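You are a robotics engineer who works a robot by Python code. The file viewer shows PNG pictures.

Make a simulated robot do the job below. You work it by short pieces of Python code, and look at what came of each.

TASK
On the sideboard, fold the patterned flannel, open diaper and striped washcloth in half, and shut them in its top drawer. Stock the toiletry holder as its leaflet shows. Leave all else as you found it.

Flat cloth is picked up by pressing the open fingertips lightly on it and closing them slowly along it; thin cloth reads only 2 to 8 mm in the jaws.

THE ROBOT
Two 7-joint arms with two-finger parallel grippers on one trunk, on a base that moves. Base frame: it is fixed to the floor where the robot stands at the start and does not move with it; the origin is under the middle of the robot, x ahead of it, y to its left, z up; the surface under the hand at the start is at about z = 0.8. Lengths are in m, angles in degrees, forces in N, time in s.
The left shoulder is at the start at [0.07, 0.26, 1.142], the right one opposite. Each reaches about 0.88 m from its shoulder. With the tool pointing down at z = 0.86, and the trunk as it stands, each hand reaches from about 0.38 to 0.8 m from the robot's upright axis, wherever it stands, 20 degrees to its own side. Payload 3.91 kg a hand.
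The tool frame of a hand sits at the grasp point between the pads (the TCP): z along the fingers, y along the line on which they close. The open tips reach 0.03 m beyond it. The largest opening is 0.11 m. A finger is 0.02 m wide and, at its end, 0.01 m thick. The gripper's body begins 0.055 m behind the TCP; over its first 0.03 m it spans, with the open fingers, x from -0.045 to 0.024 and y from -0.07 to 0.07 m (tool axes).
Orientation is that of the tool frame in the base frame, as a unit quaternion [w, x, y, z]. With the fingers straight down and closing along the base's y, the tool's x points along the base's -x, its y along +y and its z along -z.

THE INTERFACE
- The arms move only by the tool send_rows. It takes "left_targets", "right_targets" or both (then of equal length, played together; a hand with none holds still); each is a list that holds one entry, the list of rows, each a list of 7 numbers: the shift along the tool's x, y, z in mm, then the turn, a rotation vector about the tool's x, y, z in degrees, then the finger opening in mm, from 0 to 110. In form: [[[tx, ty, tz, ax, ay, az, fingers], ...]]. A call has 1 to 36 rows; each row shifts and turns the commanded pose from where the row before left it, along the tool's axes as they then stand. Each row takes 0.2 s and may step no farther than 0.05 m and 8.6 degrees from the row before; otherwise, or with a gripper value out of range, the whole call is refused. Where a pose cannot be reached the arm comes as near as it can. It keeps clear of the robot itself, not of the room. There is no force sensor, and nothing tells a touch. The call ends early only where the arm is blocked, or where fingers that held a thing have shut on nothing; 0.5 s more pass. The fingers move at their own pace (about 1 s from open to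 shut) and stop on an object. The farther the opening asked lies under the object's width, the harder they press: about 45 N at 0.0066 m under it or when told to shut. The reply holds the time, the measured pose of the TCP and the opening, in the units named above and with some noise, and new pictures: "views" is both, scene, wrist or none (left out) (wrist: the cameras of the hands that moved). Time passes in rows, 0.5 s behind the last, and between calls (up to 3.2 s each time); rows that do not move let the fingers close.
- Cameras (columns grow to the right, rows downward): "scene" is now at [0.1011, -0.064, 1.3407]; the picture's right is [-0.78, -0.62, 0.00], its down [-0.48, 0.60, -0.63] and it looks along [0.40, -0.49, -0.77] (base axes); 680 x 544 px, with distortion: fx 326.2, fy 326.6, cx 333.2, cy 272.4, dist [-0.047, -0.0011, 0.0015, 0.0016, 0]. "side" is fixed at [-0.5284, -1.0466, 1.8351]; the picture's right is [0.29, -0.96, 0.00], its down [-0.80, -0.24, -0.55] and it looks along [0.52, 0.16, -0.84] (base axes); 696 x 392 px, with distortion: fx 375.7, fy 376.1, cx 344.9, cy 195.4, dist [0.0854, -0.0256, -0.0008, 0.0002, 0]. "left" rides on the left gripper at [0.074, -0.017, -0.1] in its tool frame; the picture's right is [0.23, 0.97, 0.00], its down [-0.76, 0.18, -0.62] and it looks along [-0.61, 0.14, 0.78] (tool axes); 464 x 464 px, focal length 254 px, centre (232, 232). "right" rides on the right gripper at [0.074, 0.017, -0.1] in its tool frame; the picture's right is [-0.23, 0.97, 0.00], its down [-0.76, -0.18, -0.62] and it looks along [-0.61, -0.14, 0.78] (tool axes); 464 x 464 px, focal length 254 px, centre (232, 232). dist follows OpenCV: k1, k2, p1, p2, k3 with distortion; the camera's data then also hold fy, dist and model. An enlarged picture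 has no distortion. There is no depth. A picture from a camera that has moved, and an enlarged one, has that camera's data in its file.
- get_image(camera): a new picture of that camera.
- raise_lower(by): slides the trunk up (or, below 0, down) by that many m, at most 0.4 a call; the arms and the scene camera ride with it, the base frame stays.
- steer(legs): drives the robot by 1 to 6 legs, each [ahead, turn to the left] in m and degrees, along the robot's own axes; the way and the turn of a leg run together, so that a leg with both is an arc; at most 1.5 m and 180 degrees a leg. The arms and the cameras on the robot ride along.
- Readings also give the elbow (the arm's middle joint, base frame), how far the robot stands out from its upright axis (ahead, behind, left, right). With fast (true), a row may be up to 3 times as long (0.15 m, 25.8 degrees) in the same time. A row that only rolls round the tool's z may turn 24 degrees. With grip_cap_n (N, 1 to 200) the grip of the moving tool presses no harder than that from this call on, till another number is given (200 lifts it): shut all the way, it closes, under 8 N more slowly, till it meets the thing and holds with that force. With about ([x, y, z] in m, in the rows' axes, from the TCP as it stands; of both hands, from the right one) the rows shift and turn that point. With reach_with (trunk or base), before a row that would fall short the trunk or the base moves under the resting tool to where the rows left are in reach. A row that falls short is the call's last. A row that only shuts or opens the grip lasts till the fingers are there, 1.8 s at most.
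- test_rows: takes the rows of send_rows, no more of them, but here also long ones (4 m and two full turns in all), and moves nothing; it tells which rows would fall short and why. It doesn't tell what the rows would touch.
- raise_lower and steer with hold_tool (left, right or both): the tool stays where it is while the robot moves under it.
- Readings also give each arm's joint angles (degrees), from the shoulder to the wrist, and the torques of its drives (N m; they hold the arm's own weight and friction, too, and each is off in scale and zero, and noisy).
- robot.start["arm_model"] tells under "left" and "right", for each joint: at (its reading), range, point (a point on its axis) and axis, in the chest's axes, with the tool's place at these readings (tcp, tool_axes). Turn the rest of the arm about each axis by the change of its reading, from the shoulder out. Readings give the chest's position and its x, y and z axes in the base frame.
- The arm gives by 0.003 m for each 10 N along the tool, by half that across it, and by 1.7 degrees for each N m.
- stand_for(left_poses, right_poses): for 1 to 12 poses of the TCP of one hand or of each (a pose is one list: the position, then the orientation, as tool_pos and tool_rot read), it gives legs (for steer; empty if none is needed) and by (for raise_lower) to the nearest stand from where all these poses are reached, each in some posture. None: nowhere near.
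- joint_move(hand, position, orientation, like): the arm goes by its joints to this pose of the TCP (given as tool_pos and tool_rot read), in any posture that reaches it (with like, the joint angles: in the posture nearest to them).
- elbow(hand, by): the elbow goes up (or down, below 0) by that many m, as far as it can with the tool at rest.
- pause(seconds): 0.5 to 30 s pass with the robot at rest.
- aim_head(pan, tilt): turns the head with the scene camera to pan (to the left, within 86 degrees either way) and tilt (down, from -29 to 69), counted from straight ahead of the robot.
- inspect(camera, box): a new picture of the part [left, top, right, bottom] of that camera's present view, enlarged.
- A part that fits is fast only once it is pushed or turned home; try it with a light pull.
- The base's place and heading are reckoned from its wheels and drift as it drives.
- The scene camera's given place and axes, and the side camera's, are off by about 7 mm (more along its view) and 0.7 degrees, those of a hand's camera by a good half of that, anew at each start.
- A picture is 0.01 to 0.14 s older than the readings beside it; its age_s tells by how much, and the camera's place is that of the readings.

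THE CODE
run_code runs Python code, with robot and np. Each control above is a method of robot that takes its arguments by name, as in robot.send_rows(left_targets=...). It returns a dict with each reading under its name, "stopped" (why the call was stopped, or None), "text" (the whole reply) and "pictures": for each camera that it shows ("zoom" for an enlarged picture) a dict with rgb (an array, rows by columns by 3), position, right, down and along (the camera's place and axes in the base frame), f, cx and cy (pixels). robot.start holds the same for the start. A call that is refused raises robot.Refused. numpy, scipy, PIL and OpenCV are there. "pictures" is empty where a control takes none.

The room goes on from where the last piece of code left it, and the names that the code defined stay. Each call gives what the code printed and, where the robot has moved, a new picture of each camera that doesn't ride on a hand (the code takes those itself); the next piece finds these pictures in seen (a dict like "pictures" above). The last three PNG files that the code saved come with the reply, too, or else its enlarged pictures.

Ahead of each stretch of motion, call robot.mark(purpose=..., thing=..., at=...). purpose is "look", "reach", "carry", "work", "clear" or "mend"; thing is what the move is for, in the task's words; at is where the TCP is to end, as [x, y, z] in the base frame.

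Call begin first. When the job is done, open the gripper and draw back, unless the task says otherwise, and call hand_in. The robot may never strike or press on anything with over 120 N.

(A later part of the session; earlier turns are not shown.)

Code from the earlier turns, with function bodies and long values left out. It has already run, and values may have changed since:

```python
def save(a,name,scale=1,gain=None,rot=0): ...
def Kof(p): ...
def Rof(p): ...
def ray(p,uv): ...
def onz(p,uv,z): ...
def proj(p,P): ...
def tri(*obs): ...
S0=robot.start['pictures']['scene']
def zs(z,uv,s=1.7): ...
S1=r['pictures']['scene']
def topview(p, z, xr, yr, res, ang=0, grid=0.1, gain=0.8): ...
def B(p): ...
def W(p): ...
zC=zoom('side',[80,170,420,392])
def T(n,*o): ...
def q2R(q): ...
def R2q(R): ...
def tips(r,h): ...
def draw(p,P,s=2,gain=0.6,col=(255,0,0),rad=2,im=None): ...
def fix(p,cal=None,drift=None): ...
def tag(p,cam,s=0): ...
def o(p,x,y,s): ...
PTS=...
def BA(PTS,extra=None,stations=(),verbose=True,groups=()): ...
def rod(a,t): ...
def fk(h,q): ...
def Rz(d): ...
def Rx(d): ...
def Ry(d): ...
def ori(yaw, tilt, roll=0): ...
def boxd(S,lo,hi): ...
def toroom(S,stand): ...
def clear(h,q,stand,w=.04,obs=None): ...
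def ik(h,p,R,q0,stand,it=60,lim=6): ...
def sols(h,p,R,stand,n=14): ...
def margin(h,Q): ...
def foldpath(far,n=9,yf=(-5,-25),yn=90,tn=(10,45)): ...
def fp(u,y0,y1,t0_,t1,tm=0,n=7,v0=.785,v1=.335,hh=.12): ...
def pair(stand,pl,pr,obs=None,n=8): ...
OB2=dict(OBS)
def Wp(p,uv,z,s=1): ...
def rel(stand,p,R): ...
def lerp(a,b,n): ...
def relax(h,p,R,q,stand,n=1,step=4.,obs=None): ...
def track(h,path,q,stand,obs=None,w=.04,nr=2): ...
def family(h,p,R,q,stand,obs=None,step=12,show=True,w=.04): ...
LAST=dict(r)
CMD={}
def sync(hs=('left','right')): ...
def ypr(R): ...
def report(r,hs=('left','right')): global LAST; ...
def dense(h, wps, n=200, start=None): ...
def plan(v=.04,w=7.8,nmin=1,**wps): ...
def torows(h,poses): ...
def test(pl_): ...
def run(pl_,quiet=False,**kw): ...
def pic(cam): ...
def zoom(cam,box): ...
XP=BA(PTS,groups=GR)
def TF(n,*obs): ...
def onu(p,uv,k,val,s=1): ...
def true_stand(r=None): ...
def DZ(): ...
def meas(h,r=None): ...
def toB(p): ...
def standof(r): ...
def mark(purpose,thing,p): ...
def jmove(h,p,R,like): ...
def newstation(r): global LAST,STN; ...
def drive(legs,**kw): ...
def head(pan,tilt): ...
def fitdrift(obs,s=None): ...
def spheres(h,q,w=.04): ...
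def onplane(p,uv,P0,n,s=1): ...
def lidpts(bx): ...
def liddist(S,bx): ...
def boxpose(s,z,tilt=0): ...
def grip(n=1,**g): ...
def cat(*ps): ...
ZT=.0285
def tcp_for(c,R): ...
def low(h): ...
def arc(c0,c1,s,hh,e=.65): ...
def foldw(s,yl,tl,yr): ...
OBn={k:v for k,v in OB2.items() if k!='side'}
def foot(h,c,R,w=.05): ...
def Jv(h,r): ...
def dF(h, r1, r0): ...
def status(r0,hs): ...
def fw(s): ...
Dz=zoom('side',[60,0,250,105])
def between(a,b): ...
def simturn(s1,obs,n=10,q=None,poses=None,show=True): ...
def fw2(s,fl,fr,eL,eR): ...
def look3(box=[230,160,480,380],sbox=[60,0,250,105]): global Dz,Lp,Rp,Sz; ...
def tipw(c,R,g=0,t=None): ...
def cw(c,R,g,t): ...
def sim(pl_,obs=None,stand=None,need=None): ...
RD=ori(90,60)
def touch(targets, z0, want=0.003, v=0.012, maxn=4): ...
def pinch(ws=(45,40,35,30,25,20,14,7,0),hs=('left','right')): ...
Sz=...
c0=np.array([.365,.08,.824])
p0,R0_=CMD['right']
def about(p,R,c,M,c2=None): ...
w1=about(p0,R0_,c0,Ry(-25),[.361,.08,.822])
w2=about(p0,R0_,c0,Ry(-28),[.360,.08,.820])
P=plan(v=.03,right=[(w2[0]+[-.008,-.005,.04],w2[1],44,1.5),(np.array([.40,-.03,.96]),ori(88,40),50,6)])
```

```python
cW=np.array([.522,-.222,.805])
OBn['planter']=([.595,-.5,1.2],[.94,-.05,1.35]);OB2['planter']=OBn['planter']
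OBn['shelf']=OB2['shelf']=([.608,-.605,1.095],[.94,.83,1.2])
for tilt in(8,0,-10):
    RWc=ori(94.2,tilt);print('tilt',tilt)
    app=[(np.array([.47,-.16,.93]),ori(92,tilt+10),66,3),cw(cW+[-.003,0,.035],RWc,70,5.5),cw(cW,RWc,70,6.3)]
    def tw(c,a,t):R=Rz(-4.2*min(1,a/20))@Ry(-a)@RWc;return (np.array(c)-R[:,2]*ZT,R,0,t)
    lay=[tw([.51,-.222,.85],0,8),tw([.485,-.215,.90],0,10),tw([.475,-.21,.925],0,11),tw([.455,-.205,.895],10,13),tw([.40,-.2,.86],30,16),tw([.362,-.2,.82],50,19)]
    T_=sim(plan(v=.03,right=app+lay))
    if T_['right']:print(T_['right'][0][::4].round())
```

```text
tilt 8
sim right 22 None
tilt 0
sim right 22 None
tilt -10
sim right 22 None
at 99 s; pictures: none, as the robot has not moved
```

```python
def steps(h,ps,stand=None,q=None,k=1,obs=None):
    s=stand or standof(LAST);q=np.array(LAST[h+'_joint angles']) if q is None else np.array(q,float)
    for i,x in enumerate(ps):
        q,e=ik(h,x[0],x[1],q,s,30,lim=2);d,S=clear(h,q,s,.05,obs or OBn);n=min(d,key=d.get)
        if i%k==0 or i==len(ps)-1:print(i,np.round(x[0],3),q.round(),round(e,4),n,round(d[n],3),'elb',S[4,:3].round(2))
    return q
RWc=ori(94.2,0)
app=[(np.array([.47,-.16,.93]),ori(92,10),66,3),cw(cW+[-.003,0,.035],RWc,70,5.5),cw(cW,RWc,70,6.3)]
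lay=[tw([.51,-.222,.85],0,8),tw([.485,-.215,.90],0,10),tw([.475,-.21,.925],0,11),tw([.455,-.205,.895],10,13),tw([.40,-.2,.86],30,16),tw([.362,-.2,.82],50,19)]
steps('right',plan(v=.03,right=app+lay)['right'])
```

```text
0 [ 0.406 -0.043  0.959] [  83.   88.  -74.  112.  -80.   36. -147.] 0.0 shelf 0.135 elb [ 0.16 -0.23  1.14]
1 [ 0.419 -0.07   0.956] [ 119.   85. -111.  107.  -82.   34. -152.] 0.0001 shelf 0.122 elb [ 0.17 -0.23  1.16]
2 [ 0.433 -0.096  0.951] [ 131.   81. -127.  102.  -82.   32. -157.] 0.0001 shelf 0.11 elb [ 0.19 -0.23  1.18]
3 [ 0.446 -0.121  0.945] [ 133.   77. -133.   98.  -81.   28. -160.] 0.0 planter 0.094 elb [ 0.2  -0.22  1.2 ]
4 [ 0.461 -0.145  0.936] [ 132.   74. -134.   94.  -81.   24. -163.] 0.0 planter 0.075 elb [ 0.22 -0.21  1.21]
5 [ 0.476 -0.168  0.926] [ 129.   70. -136.   90.  -79.   21. -166.] 0.0 planter 0.058 elb [ 0.24 -0.21  1.22]
6 [ 0.491 -0.19   0.913] [ 126.   68. -138.   84.  -76.   21. -170.] 0.0002 planter 0.043 elb [ 0.26 -0.2   1.22]
7 [ 0.506 -0.209  0.897] [ 125.   64. -145.   80.  -69.   22. -170.] 0.0036 planter 0.036 elb [ 0.27 -0.19  1.23]
8 [ 0.518 -0.222  0.873] [ 120.   62. -145.   77.  -65.   19. -170.] 0.0051 shelf 0.029 elb [ 0.29 -0.18  1.22]
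9 [ 0.521 -0.222  0.844] [ 115.   61. -145.   75.  -61.   19. -170.] 0.0015 shelf 0.025 elb [ 0.3  -0.18  1.2 ]
10 [ 0.517 -0.222  0.852] [ 117.   62. -145.   77.  -62.   19. -170.] 0.0024 shelf 0.029 elb [ 0.3  -0.18  1.21]
11 [ 0.509 -0.222  0.881] [ 122.   63. -145.   80.  -67.   18. -170.] 0.0051 shelf 0.037 elb [ 0.28 -0.19  1.22]
12 [ 0.496 -0.219  0.907] [ 128.   65. -145.   83.  -72.   17. -170.] 0.0054 planter 0.041 elb [ 0.26 -0.19  1.23]
13 [ 0.483 -0.214  0.933] [ 134.   67. -145.   86.  -77.   16. -170.] 0.0044 planter 0.05 elb [ 0.25 -0.2   1.24]
14 [ 0.471 -0.209  0.952] [ 139.   70. -145.   90.  -81.   15. -170.] 0.0 planter 0.069 elb [ 0.23 -0.21  1.24]
15 [ 0.455 -0.206  0.928] [ 144.   79. -145.   99.  -80.    6. -166.] 0.0002 shelf 0.102 elb [ 0.18 -0.23  1.2 ]
16 [ 0.433 -0.203  0.912] [ 118.   92. -111.  107.  -82.   -4. -166.] 0.0003 shelf 0.137 elb [ 0.13 -0.24  1.14]
17 [ 0.407 -0.2    0.898] [ 118.  101. -110.  115.  -77.   -9. -167.] 0.0001 sidelow 0.12 elb [ 0.08 -0.24  1.11]
18 [ 0.384 -0.199  0.883] [  73.  109.  -87.  122.  -47.  -11. -170.] 0.0002 sidelow 0.104 elb [ 0.02 -0.23  1.17]
19 [ 0.364 -0.199  0.866] [ -29.  126.  -62.  124.   43.  -15. -170.] 0.0002 sidelow 0.092 elb [ 0.22 -0.18  1.31]
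20 [ 0.348 -0.198  0.848] [ -64.  129.  -62.  119.   82.  -19. -170.] 0.0199 sidelow 0.079 elb [ 0.31 -0.17  1.23]
21 [ 0.34  -0.198  0.838] [ -64.  125.  -59.  116.   82.  -18. -170.] 0.0327 sidelow 0.073 elb [ 0.29 -0.18  1.21]
at 99 s; pictures: none, as the robot has not moved
```

```python
for tilt,amax in((10,45),(20,45)):
    RWc=ori(-85.8,tilt);print('tilt',tilt)
    app=[(np.array([.43,-.09,.96]),ori(30,15),56,3),(np.array([.47,-.17,.93]),ori(-35,12),64,6.3),cw(cW+[-.003,0,.035],RWc,70,9.3),cw(cW,RWc,70,9.9)]
    lay=[tw([.51,-.222,.85],0,11),tw([.485,-.215,.90],0,12),tw([.475,-.21,.925],0,13),tw([.455,-.205,.895],amax*.2,14),tw([.40,-.2,.86],amax*.6,16),tw([.362,-.2,.82],amax,18)]
    steps('right',plan(v=.03,right=app+lay)['right'],k=2)
```

```text
tilt 10
0 [ 0.402 -0.033  0.96 ] [  83.   90.  -74.  116.  -75.   36. -140.] 0.0 shelf 0.143 elb [ 0.14 -0.24  1.15]
2 [ 0.409 -0.047  0.96 ] [  84.   91.  -73.  119.  -75.   28. -124.] 0.0 shelf 0.147 elb [ 0.13 -0.24  1.15]
4 [ 0.416 -0.062  0.96 ] [  85.   91.  -71.  121.  -78.   20. -109.] 0.0 shelf 0.13 elb [ 0.14 -0.24  1.15]
6 [ 0.423 -0.077  0.96 ] [ 133.   88. -118.  123.  -82.   13.  -94.] 0.0012 shelf 0.111 elb [ 0.15 -0.24  1.16]
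8 [ 0.432 -0.093  0.96 ] [ 149.   83. -137.  123.  -82.    8.  -79.] 0.0001 shelf 0.094 elb [ 0.16 -0.23  1.18]
10 [ 0.44  -0.112  0.957] [ 148.   82. -138.  120.  -82.    5.  -65.] 0.0 shelf 0.084 elb [ 0.17 -0.23  1.19]
12 [ 0.449 -0.132  0.95 ] [ 146.   81. -139.  117.  -81.    2.  -53.] 0.0 shelf 0.078 elb [ 0.17 -0.23  1.2 ]
14 [ 0.459 -0.151  0.94 ] [ 143.   78. -141.  113.  -80.   -0.  -40.] 0.0 shelf 0.077 elb [ 0.19 -0.22  1.2 ]
16 [ 0.47  -0.169  0.93 ] [ 139.   75. -142.  108.  -78.   -1.  -27.] 0.0 shelf 0.08 elb [ 0.2  -0.22  1.21]
18 [ 0.485 -0.191  0.918] [ 134.   71. -142.  101.  -75.   -0.  -15.] 0.0 planter 0.078 elb [ 0.23 -0.21  1.22]
20 [ 0.503 -0.212  0.902] [ 128.   67. -142.   92.  -72.    3.   -4.] 0.0 planter 0.053 elb [ 0.26 -0.2   1.22]
22 [ 0.517 -0.225  0.88 ] [ 121.   63. -141.   84.  -69.    6.    8.] 0.0 shelf 0.034 elb [ 0.28 -0.19  1.22]
24 [ 0.521 -0.225  0.839] [ 113.   61. -140.   80.  -65.    6.   14.] 0.0 shelf 0.025 elb [ 0.3  -0.18  1.2 ]
26 [ 0.502 -0.215  0.894] [ 124.   65. -140.   88.  -74.    5.   15.] 0.0 planter 0.04 elb [ 0.27 -0.19  1.22]
28 [ 0.479 -0.207  0.948] [ 136.   67. -143.   94.  -82.    6.   17.] 0.0 planter 0.055 elb [ 0.24 -0.2   1.24]
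30 [ 0.443 -0.199  0.917] [ 144.   83. -143.  110.  -82.   -9.   24.] 0.0001 shelf 0.124 elb [ 0.17 -0.23  1.18]
32 [ 0.391 -0.194  0.888] [ 105.  102. -104.  126.  -73.  -23.   22.] 0.0 sidelow 0.11 elb [ 0.06 -0.23  1.12]
34 [ 0.35  -0.194  0.85 ] [ 109.  122. -120.  130.  -41.  -32.   -5.] 0.0 sidelow 0.085 elb [-0.05 -0.19  1.07]
35 [ 0.342 -0.194  0.84 ] [ 112.  128. -125.  130.  -34.  -31.  -15.] 0.0001 sidelow 0.083 elb [-0.08 -0.17  1.04]
tilt 20
0 [ 0.402 -0.033  0.96 ] [  83.   90.  -74.  116.  -75.   36. -140.] 0.0 shelf 0.143 elb [ 0.14 -0.24  1.15]
2 [ 0.409 -0.047  0.96 ] [  84.   91.  -73.  119.  -75.   28. -124.] 0.0 shelf 0.147 elb [ 0.13 -0.24  1.15]
4 [ 0.416 -0.062  0.96 ] [  85.   91.  -71.  121.  -78.   20. -109.] 0.0 shelf 0.13 elb [ 0.14 -0.24  1.15]
6 [ 0.423 -0.077  0.96 ] [ 133.   88. -118.  123.  -82.   13.  -94.] 0.0012 shelf 0.111 elb [ 0.15 -0.24  1.16]
8 [ 0.432 -0.093  0.96 ] [ 149.   83. -137.  123.  -82.    8.  -79.] 0.0001 shelf 0.094 elb [ 0.16 -0.23  1.18]
10 [ 0.44  -0.112  0.957] [ 148.   82. -138.  120.  -82.    5.  -66.] 0.0 shelf 0.084 elb [ 0.17 -0.23  1.19]
12 [ 0.449 -0.132  0.95 ] [ 146.   81. -140.  117.  -81.    2.  -53.] 0.0 shelf 0.078 elb [ 0.17 -0.23  1.19]
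14 [ 0.459 -0.152  0.94 ] [ 143.   78. -141.  113.  -80.   -0.  -40.] 0.0 shelf 0.077 elb [ 0.19 -0.22  1.2 ]
16 [ 0.47  -0.169  0.93 ] [ 139.   75. -142.  108.  -78.   -1.  -27.] 0.0 shelf 0.08 elb [ 0.2  -0.22  1.21]
18 [ 0.485 -0.189  0.918] [ 135.   71. -142.  103.  -75.   -4.  -13.] 0.0 planter 0.082 elb [ 0.23 -0.21  1.22]
20 [ 0.502 -0.208  0.903] [ 128.   67. -143.   97.  -73.   -5.    1.] 0.0 planter 0.058 elb [ 0.26 -0.2   1.23]
22 [ 0.516 -0.22   0.881] [ 121.   62. -142.   90.  -71.   -4.   15.] 0.0 shelf 0.035 elb [ 0.29 -0.18  1.22]
24 [ 0.521 -0.221  0.837] [ 113.   59. -142.   87.  -66.   -5.   22.] 0.0 shelf 0.022 elb [ 0.31 -0.17  1.2 ]
26 [ 0.502 -0.21   0.892] [ 123.   62. -142.   94.  -75.   -5.   24.] 0.0 shelf 0.041 elb [ 0.29 -0.18  1.23]
28 [ 0.479 -0.202  0.946] [ 135.   63. -145.  101.  -82.   -3.   26.] 0.0021 planter 0.053 elb [ 0.26 -0.19  1.25]
30 [ 0.443 -0.194  0.915] [ 140.   77. -145.  116.  -82.  -17.   36.] 0.002 shelf 0.121 elb [ 0.2  -0.22  1.21]
32 [ 0.392 -0.189  0.886] [ 114.   97. -116.  131.  -82.  -36.   37.] 0.0001 sidelow 0.107 elb [ 0.1  -0.24  1.12]
34 [ 0.351 -0.189  0.849] [ 120.  123. -128.  135.  -48.  -49.   -2.] 0.0001 sidelow 0.082 elb [-0.04 -0.19  1.03]
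35 [ 0.343 -0.189  0.838] [ 125.  133. -131.  134.  -40.  -48.  -17.] 0.0 sidelow 0.079 elb [-0.08 -0.15  0.98]
at 99 s; pictures: none, as the robot has not moved
```

```python
sd=standof(LAST)
for hd,dz,tilt in((-15,0,15),(-22,0,22),(-30,0,32),(-15,.08,15),(0,.1,10),(-22,.06,25)):
    s1=[sd[0],sd[1],hd,1.14+dz];RWc=ori(-85.8,tilt)
    p,R=CMD['right'];c=np.array([sd[0],sd[1],0]);M=Rz(hd-sd[2]);start=(c+M@(p-c)+[0,0,dz],M@R);old=CMD['right'];CMD['right']=start
    app=[(np.array([.43,-.16,.95+dz/2]),ori(0,15),60,4),cw(cW+[-.003,0,.035],RWc,70,9.3),cw(cW,RWc,70,9.9)]
    lay=[tw([.51,-.222,.85],0,11),tw([.485,-.215,.90],0,12),tw([.475,-.21,.925],0,13),tw([.455,-.205,.895],9,14),tw([.40,-.2,.86],27,16),tw([.362,-.2,.82],45,18)]
    ps=plan(v=.03,right=app+lay)['right'];CMD['right']=old
    t=track('right',[x[:2] for x in ps],np.array(LAST['right_joint angles']),s1,OBn,nr=0)
    print(hd,dz,tilt,None if t is None else (t[1],round(margin('right',t[0])),'max step',abs(np.diff(t[0],axis=0)).max().round(),t[0].min(0).round(),t[0].max(0).round()))
```

```text
-15 0 15 ((0.023, 'shelf'), 2, 'max step', np.float64(23.0), array([  83.,   39., -127.,   60.,  -82.,  -45., -139.]), array([114.,  89., -72., 128., -14.,  36.,  33.]))
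-22 0 22 ((0.024, 'shelf'), 2, 'max step', np.float64(21.0), array([  83.,   25., -119.,   51.,  -82.,  -57., -139.]), array([109.,  87., -72., 126., -19.,  35.,  42.]))
-30 0 32 ((0.03, 'shelf'), 2, 'max step', np.float64(17.0), array([  83.,    9., -126.,   39.,  -82.,  -68., -139.]), array([106.,  87., -73., 121., -41.,  36.,  56.]))
-15 0.08 15 ((0.025, 'shelf'), 2, 'max step', np.float64(30.0), array([  64.,   37., -116.,   51.,  -82.,  -45., -139.]), array([ 98.,  88., -74., 120.,  12.,  36.,  27.]))
0 0.1 10 ((0.022, 'shelf'), 2, 'max step', np.float64(28.0), array([  68.,   63., -145.,   67.,  -82.,  -34., -141.]), array([100., 103., -74., 121.,  32.,  36.,  20.]))
-22 0.06 25 ((0.027, 'shelf'), 2, 'max step', np.float64(35.0), array([  74.,   24., -122.,   46.,  -82.,  -61., -139.]), array([100.,  87., -73., 120.,   9.,  35.,  40.]))
at 99 s; pictures: none, as the robot has not moved
```

```python
mark('reach','striped washcloth',tcp_for(cW,ori(-85.8,18)))
drive([[0,-18]]);S9=head(-10,52)
save(S9['rgb'],'a.png',2,.8)
```

```text
t 100.2 stopped None stand [  0.038   0.402 -18.238   1.141]
  left [0.4449 0.287  0.9897] [-68.   25.    0.4] err [0. 0. 0.] 0.0 grip 0.0498 
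     q [112.9  14.1 -96.1 130.1 -65.6  -6.6 -22.2] elb [0.53 0.57 1.28] shelf 0.036 
     tq [18.44, 1.33, 7.53, -2.91, 0.44, -0.51, -0.04]
  right [ 0.2464 -0.1207  0.9611] [69.7 40.  -0.2] err [0. 0. 0.] 0.0 grip 0.0508 
     q [  82.5   88.6  -73.9  115.1  -75.3   37.7 -143.5] elb [-0.07 -0.24  1.14] side 0.196 
     tq [8.78, 2.31, 7.99, -0.59, 0.62, 0.48, -0.07]
at 101 s; pictures: scene, side, a.png
```

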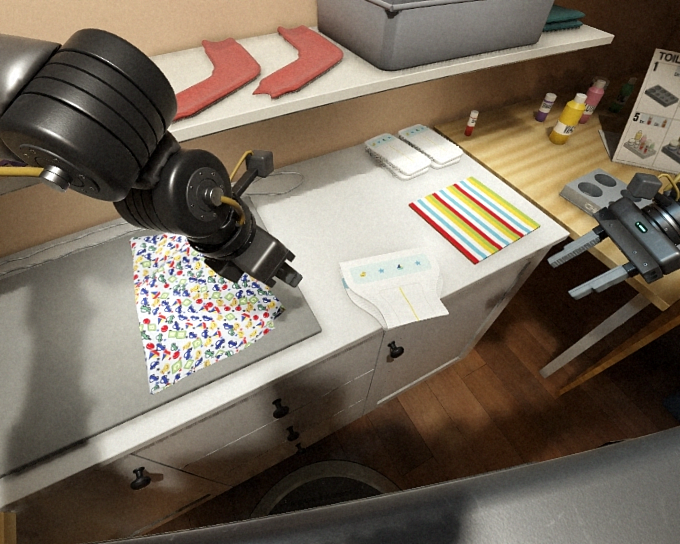

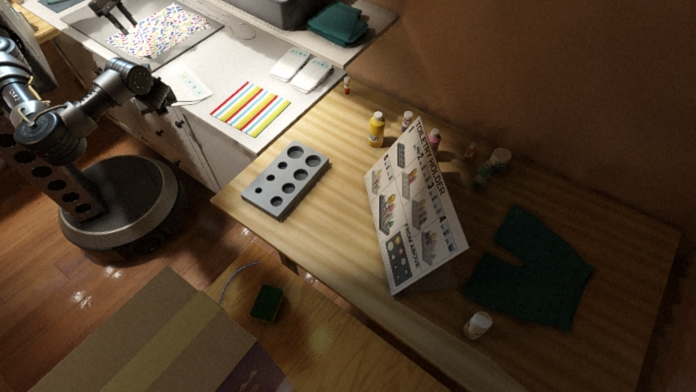

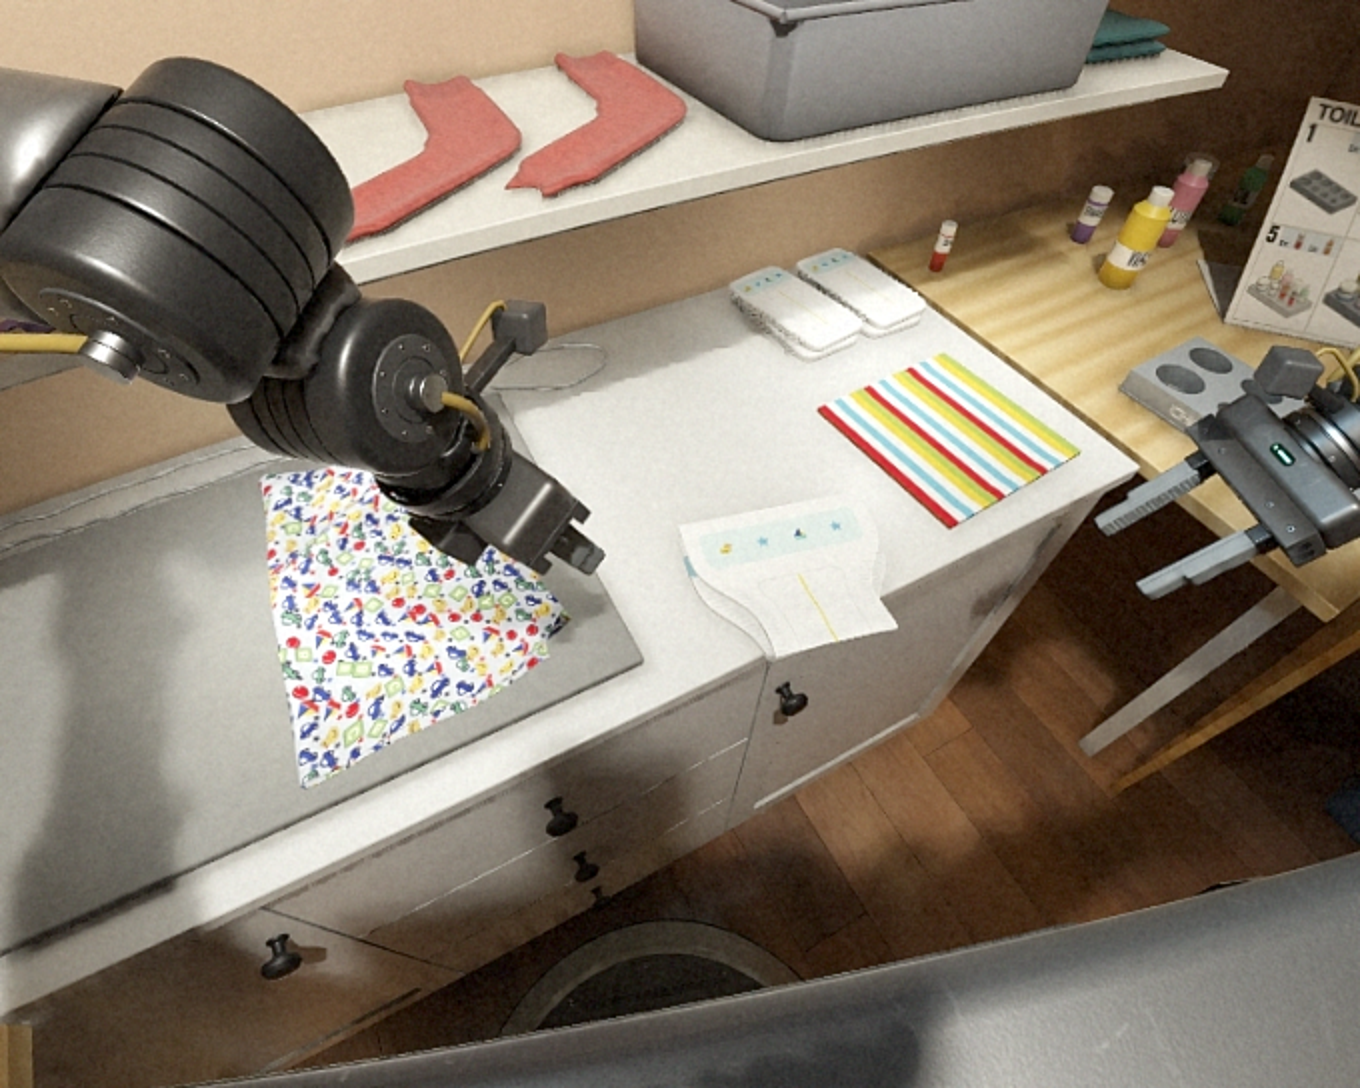

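```python
fitdrift([('k1',o(S9,562,822,2)),('k2',o(S9,586,871,2)),('kL',o(S9,280,963,2)),('kR',o(S9,793,703,2)),('matNR',o(S9,642,660,2)),('wNL',o(S9,952,527,2)),('wFL',o(S9,818,410,2)),('wFR',o(S9,944,353,2)),('wNR',o(S9,1079,454,2)),('sbNR',o(S9,1139,468,2)),('shelf',o(S9,1228,71,2))])
TF('planter rim',o(S9,783,12,2),o(S0,174,126,2),o(S1,1143,141,2));TF('shelf',o(S9,1228,71,2),*PTS['shelf'])
print('legs',Wp(S9,(1087,752),0,2),Wp(S9,(1116,790),0,2),'tab corner',TF('',o(S9,1329,610,2),o(zC,461,91,1.7)),'blue',Wp(S9,(1330,800),0,2))
RWc=ori(-85.8,18)
app=[(np.array([.36,-.16,.955]),ori(10,18),58,3.5),(np.array([.46,-.195,.92]),ori(-48,15),66,7),cw(cW+[-.003,0,.035],RWc,70,9.6)]
P=plan(v=.03,right=app);sim(P);test(P)
```

```text
drift [ 0.0109 -0.0018] 0.4586071799647764 res [-1.6 -0.5 -1.7  0.5  0.5 -0.1  1.1 -0.4  0.5  0.8 -0.7  0.6 -0.3 -0.7  0.3  0.1  1.4 -1.4  0.3  0.  -0.7  0.8] stand [  0.037   0.4   -17.741   1.141]
planter rim [0.6289 0.0095 1.2098] [0.0023, 0.0005, 0.0026]
shelf [ 0.6172 -0.5999  1.1184] [0.0009, 0.0009, 0.0009]
 [ 0.142  -0.4077  0.7941] [0.0032, 0.0032]
legs [ 0.1755 -0.6619  0.    ] [ 0.0896 -0.6531  0.    ] tab corner [ 0.142  -0.4077  0.7941] blue [-0.1517 -1.0466  0.    ]
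sim right 22 (array([  95.,   34., -106.,   60.,  -82.,   -8.,    4.]), (0.026, 'shelf'), 2)
  between arms 0.283
test: every row is in reach
at 101 s; pictures: scene, side
```

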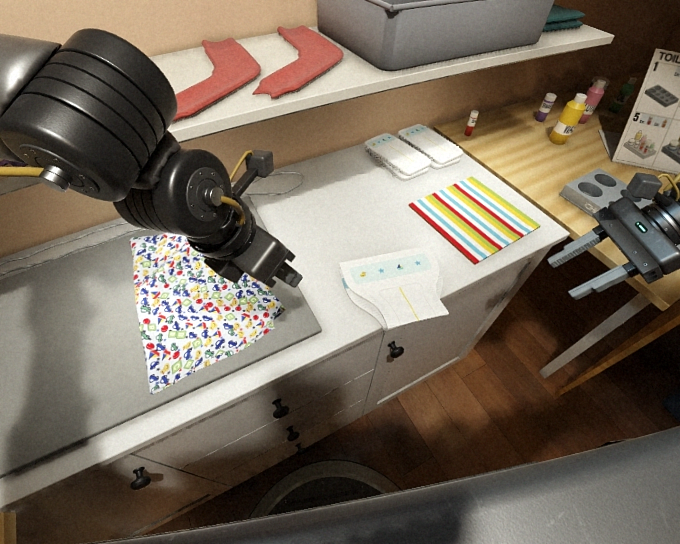

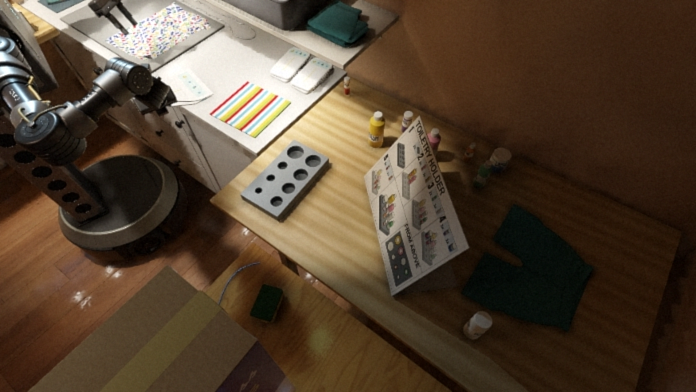

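```python
OBn['planter']=OB2['planter']=([.62,-.55,1.1],[.94,.02,1.25])
run(P)
Rp=pic('right')
pts=[XP[n] for n in('wNL','wFL','wFR','wNR')]
im=draw(fix(Rp),foot('r',cW,RWc,.07),2,1,(0,0,0),4);save(draw(fix(Rp),pts,2,1,(0,0,255),4,im),'a.png')
```

```text
t 106.5 stopped None stand [  0.037   0.4   -17.741   1.141]
  right [ 0.5187 -0.2221  0.8695] [-85.5  17.9   0.4] err [-0.3  0.1 -0.5] 0.2 grip 0.0697 
     q [  98.8   32.5 -116.8   62.3  -76.2   -1.1    8.2] elb [ 0.27 -0.15  1.18] shelf 0.026 
     tq [26.07, -1.6, 5.51, -2.09, -0.08, -0.32, -0.02]
at 106 s; pictures: scene, side, a.png
```

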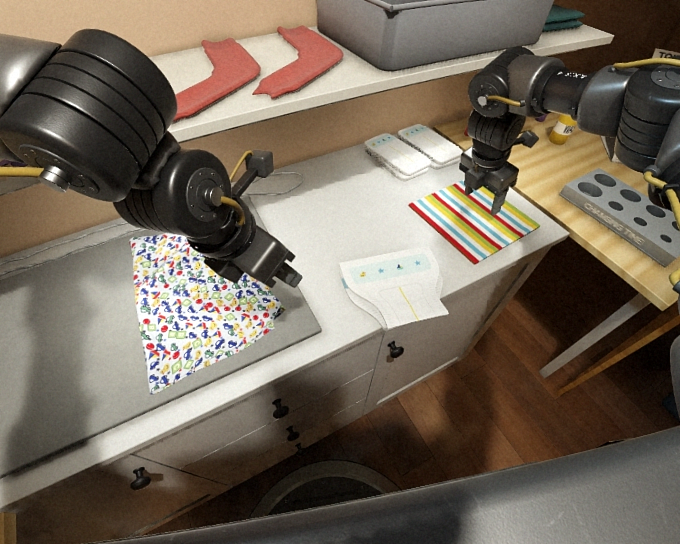

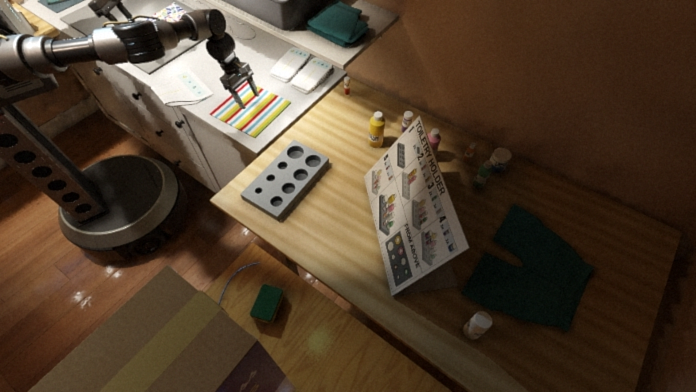

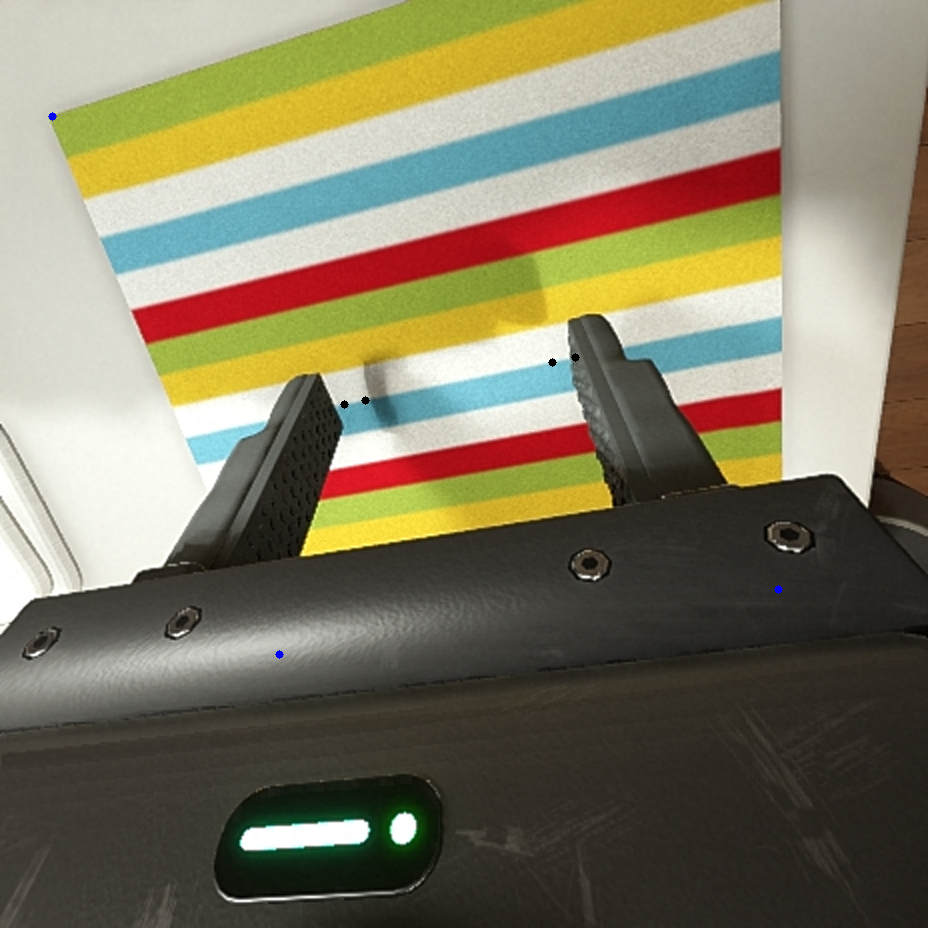

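```python
cW=np.array([.522,-.217,.805])
zc_=touch({'right':(cW,RWc,70)},.8015,maxn=2);print(zc_)
e=meas('right')[0][2]-CMD['right'][0][2]
if .002<e<.0055:
    mark('work','striped washcloth',[.345,-.195,.84])
    pinch((64,58,52,46,40,34,28,21,14,7,0),['right'])
    look3([370,130,580,300],[170,40,320,150])
```

```text
right tip [ 0.5219 -0.2167  0.8042] err [-0.1  0.4  2.7] dF [-0.5 -0.9  7.6] grip 0.0697
{'right': np.float64(0.8041901295384637)}
  right tip [ 0.5218 -0.2163  0.8043] err [-0.2  0.7  2.8] dF [-0.2  1.9  0. ] grip 0.0069
at 117 s; pictures: scene, side, a.png, b.png, c.png
```

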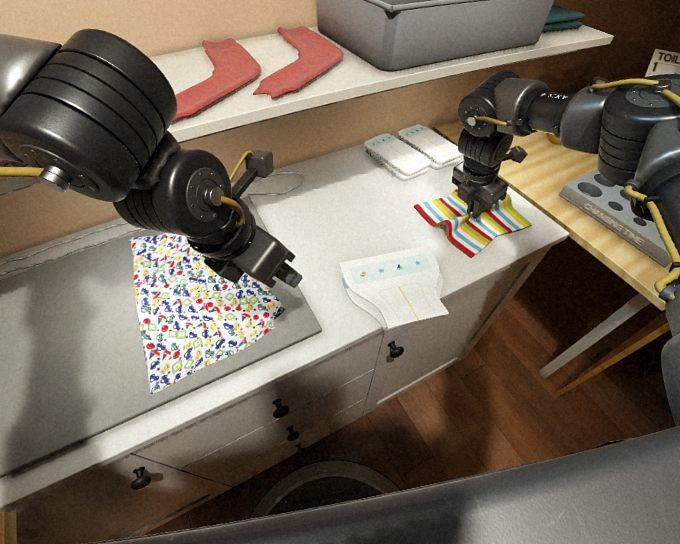

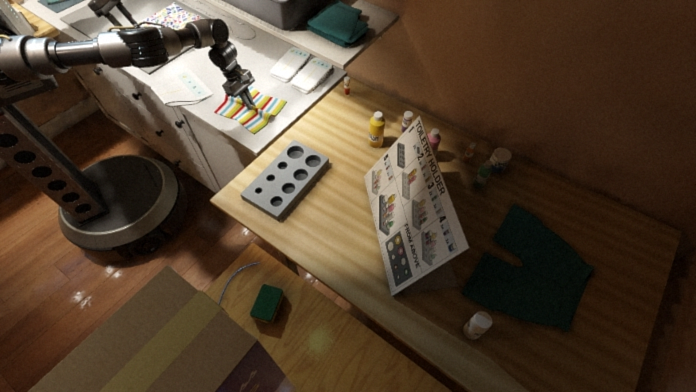

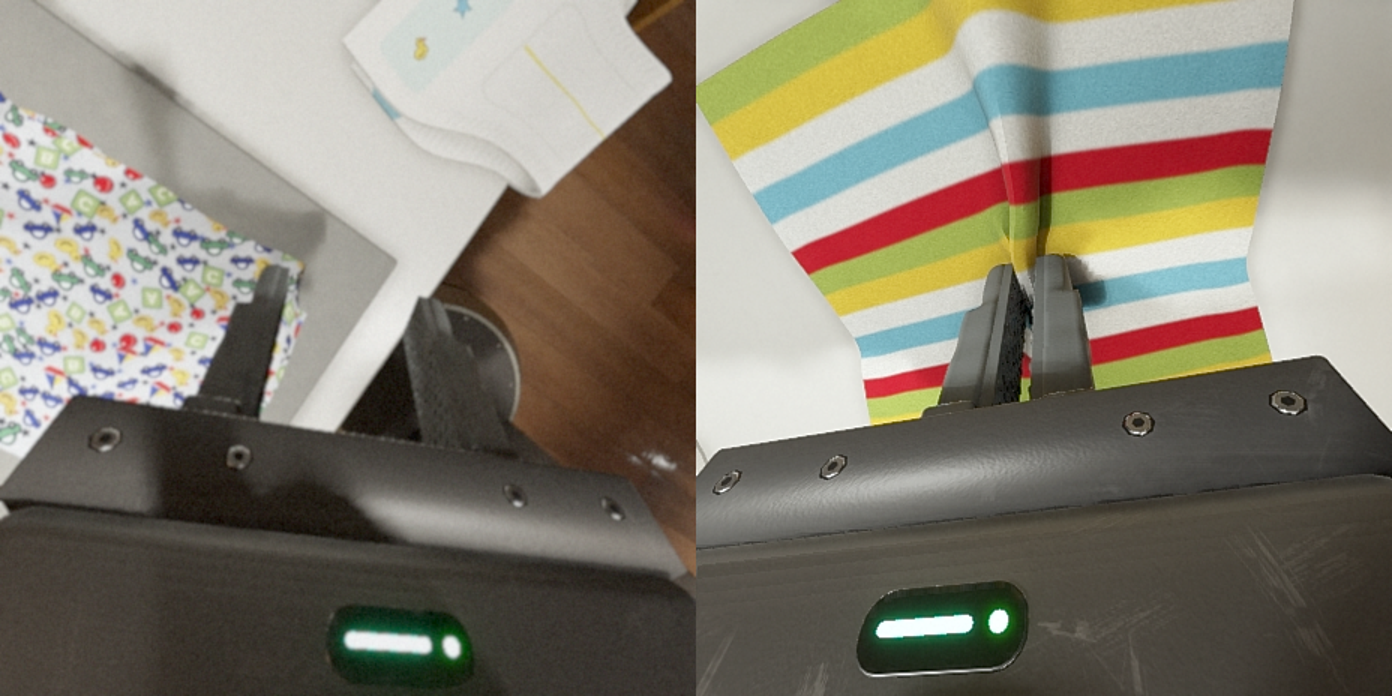

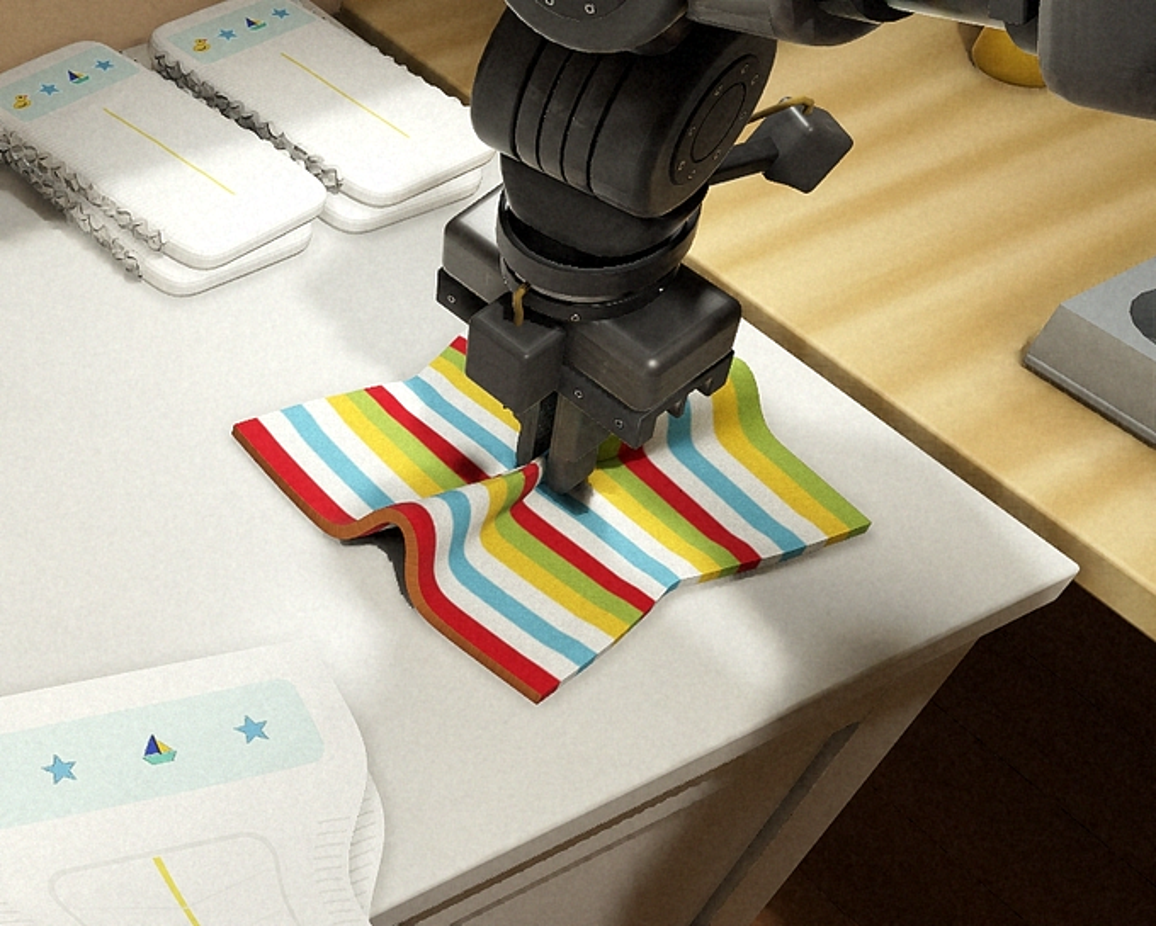

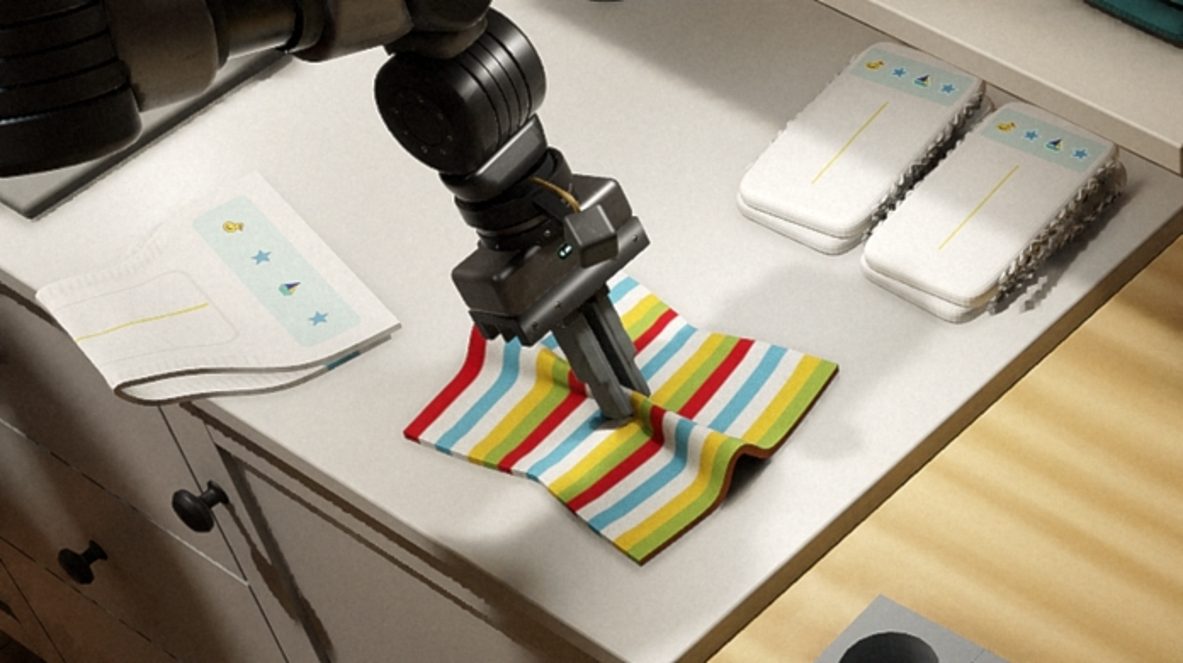

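```python
def tw(c,a,t,R0=None):
    R=Rz(-4.2*min(1,a/20))@Ry(-a)@RWc;return (tcp_for(c,RWc)+(R-RWc)@(RWc.T@(tcp_for(c,RWc)-np.array(c))),R,0,t)
P=plan(v=.02,right=[tw([.514,-.217,.845],0,1),tw([.49,-.212,.89],0,2.3),tw([.475,-.208,.92],0,3.2)]);sim(P,need=.015)
run(P);look3([390,110,620,300],[170,40,320,150])
```

```text
sim right 8 (array([ 112.,   38., -120.,   80.,  -82.,    2.,   16.]), (0.024, 'shelf'), 2)
  between arms 0.281
t 119.0 stopped None stand [  0.037   0.4   -17.741   1.141]
  right [ 0.4747 -0.2077  0.9497] [-86.   18.1  -0. ] err [-0.3  0.4 -0.3] 0.1 grip 0.0067 
     q [ 114.9   36.9 -127.1   81.9  -77.6    5.4   18.8] elb [ 0.23 -0.16  1.26] shelf 0.071 
     tq [23.53, -4.03, 6.34, -2.71, -0.21, -0.3, 0.04]
at 119 s; pictures: scene, side, a.png, b.png, c.png
```

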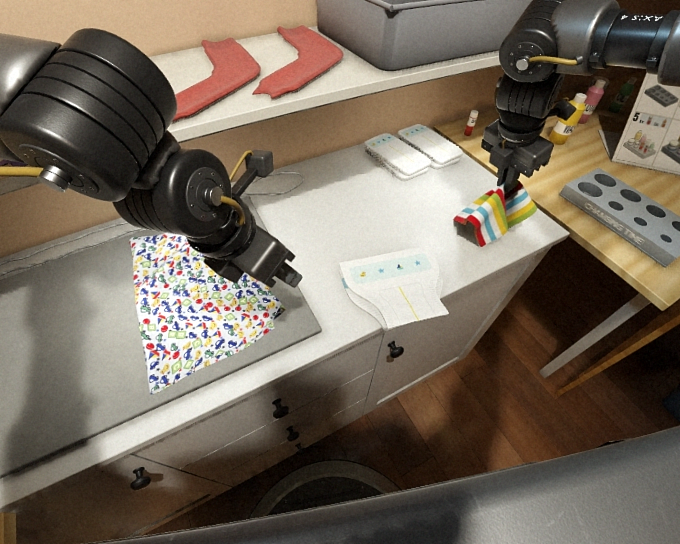

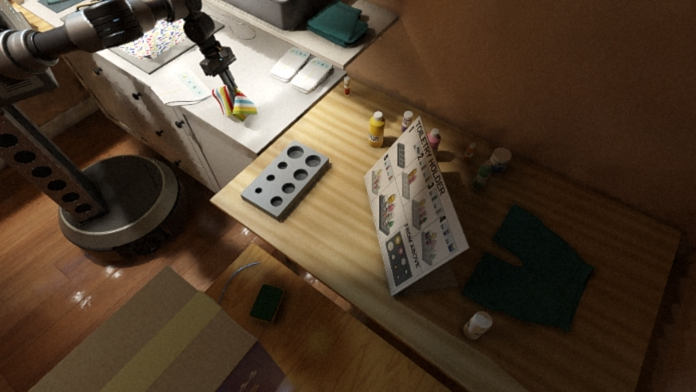

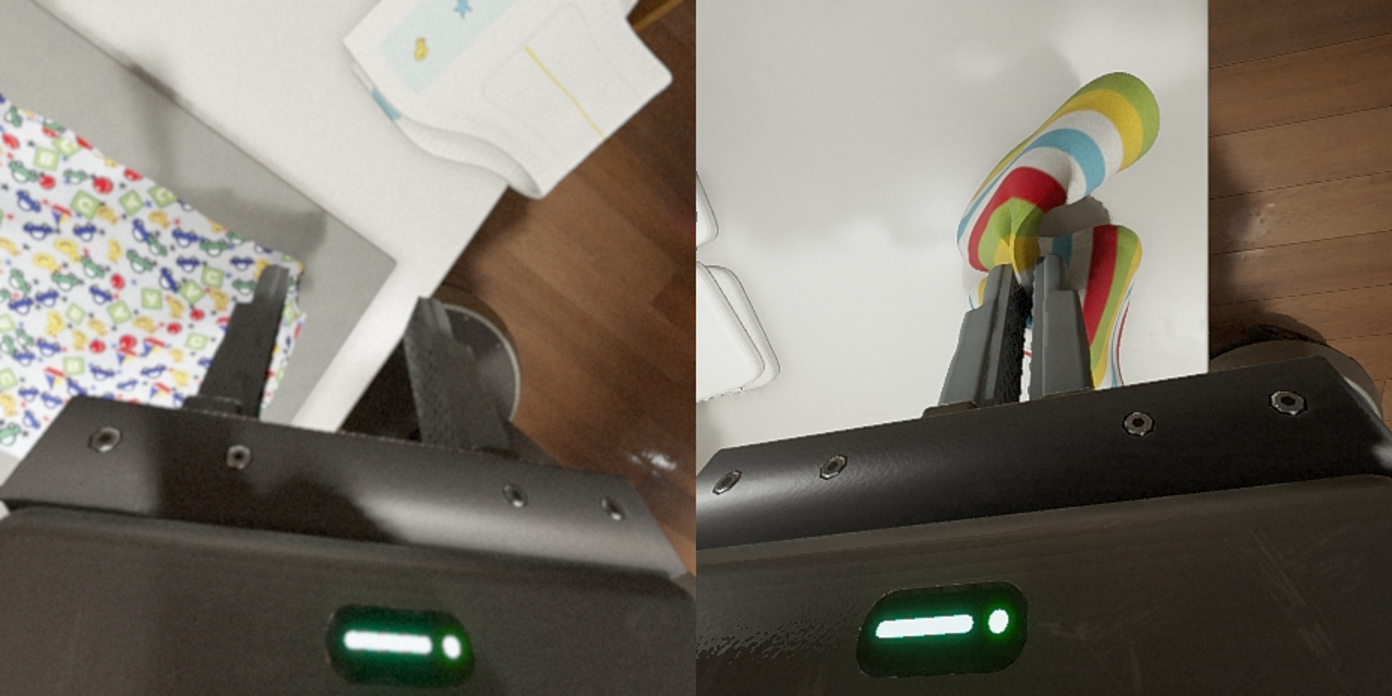

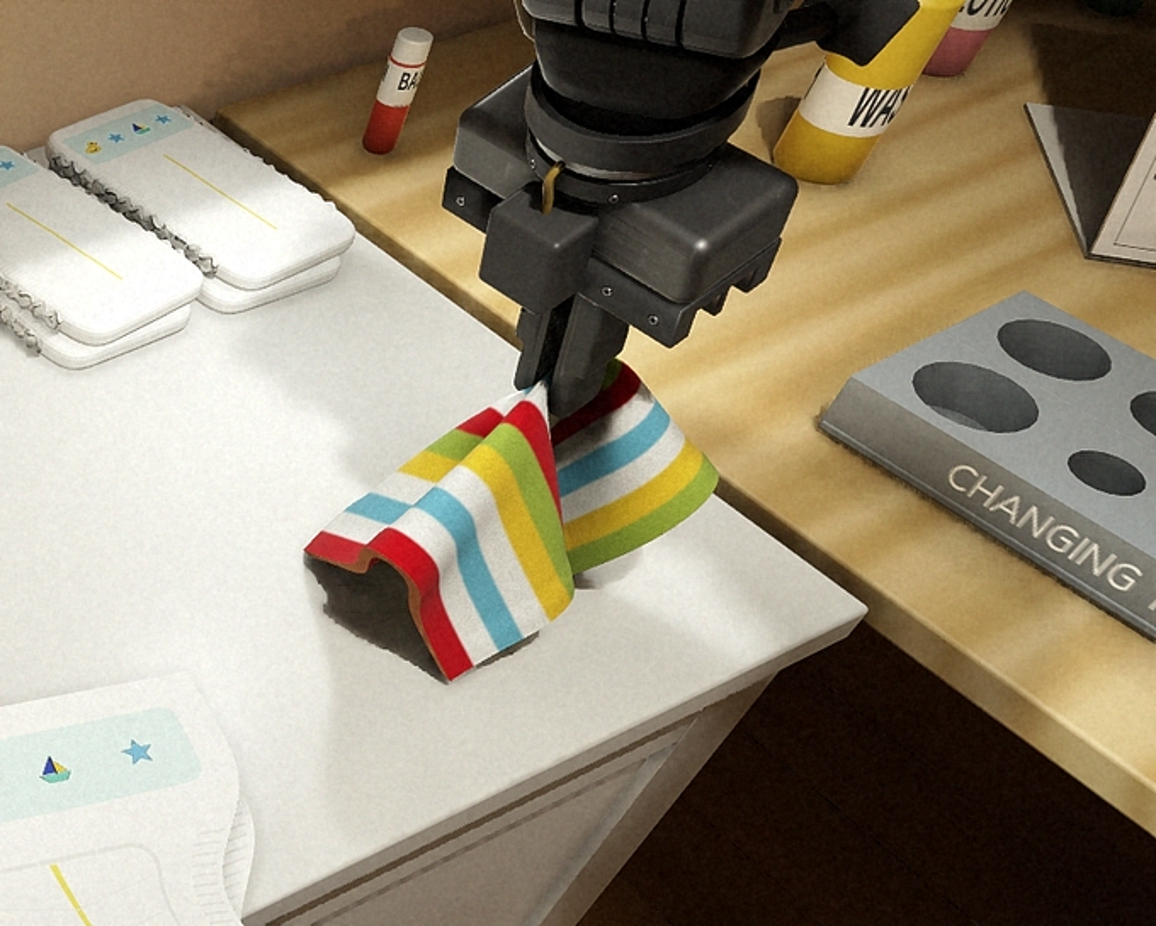

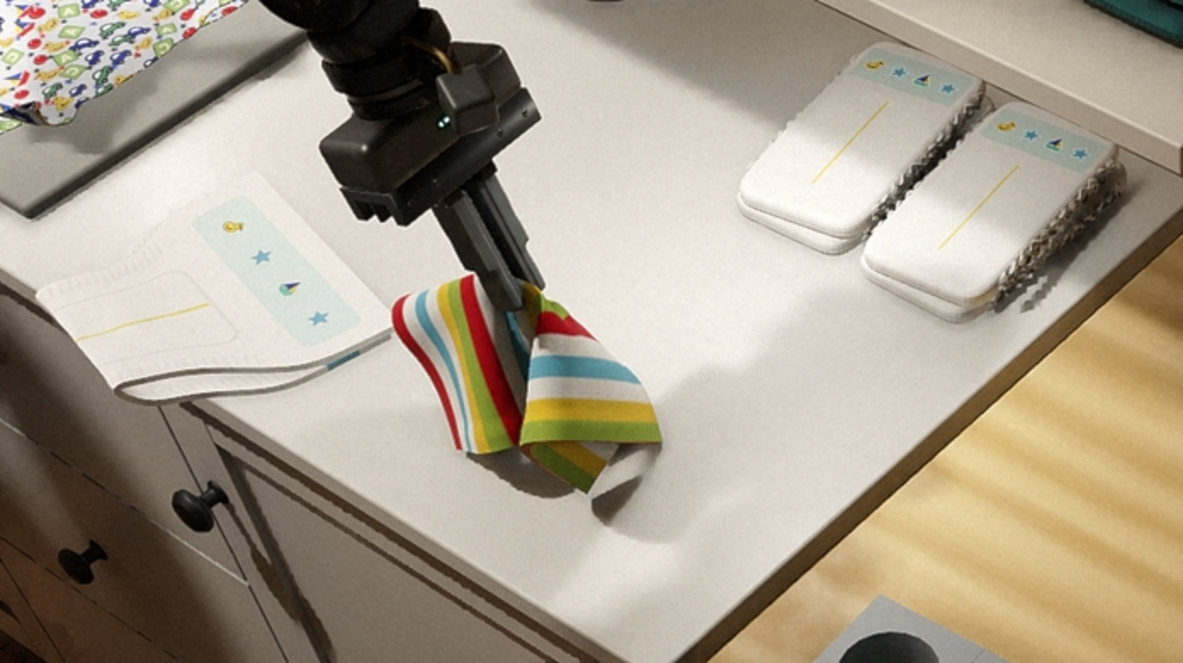

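```python
za=zoom('side',[200,75,275,130]);zb=zoom('scene',[440,170,550,260]);zc=zoom('right',[140,30,330,270])
save(za['rgb'],'a.png',1.6,.8);save(zb['rgb'],'b.png',1.4,.8);save(zc['rgb'],'c.png',1.8,.8)
```

```text
at 121 s; pictures: a.png, b.png, c.png
```

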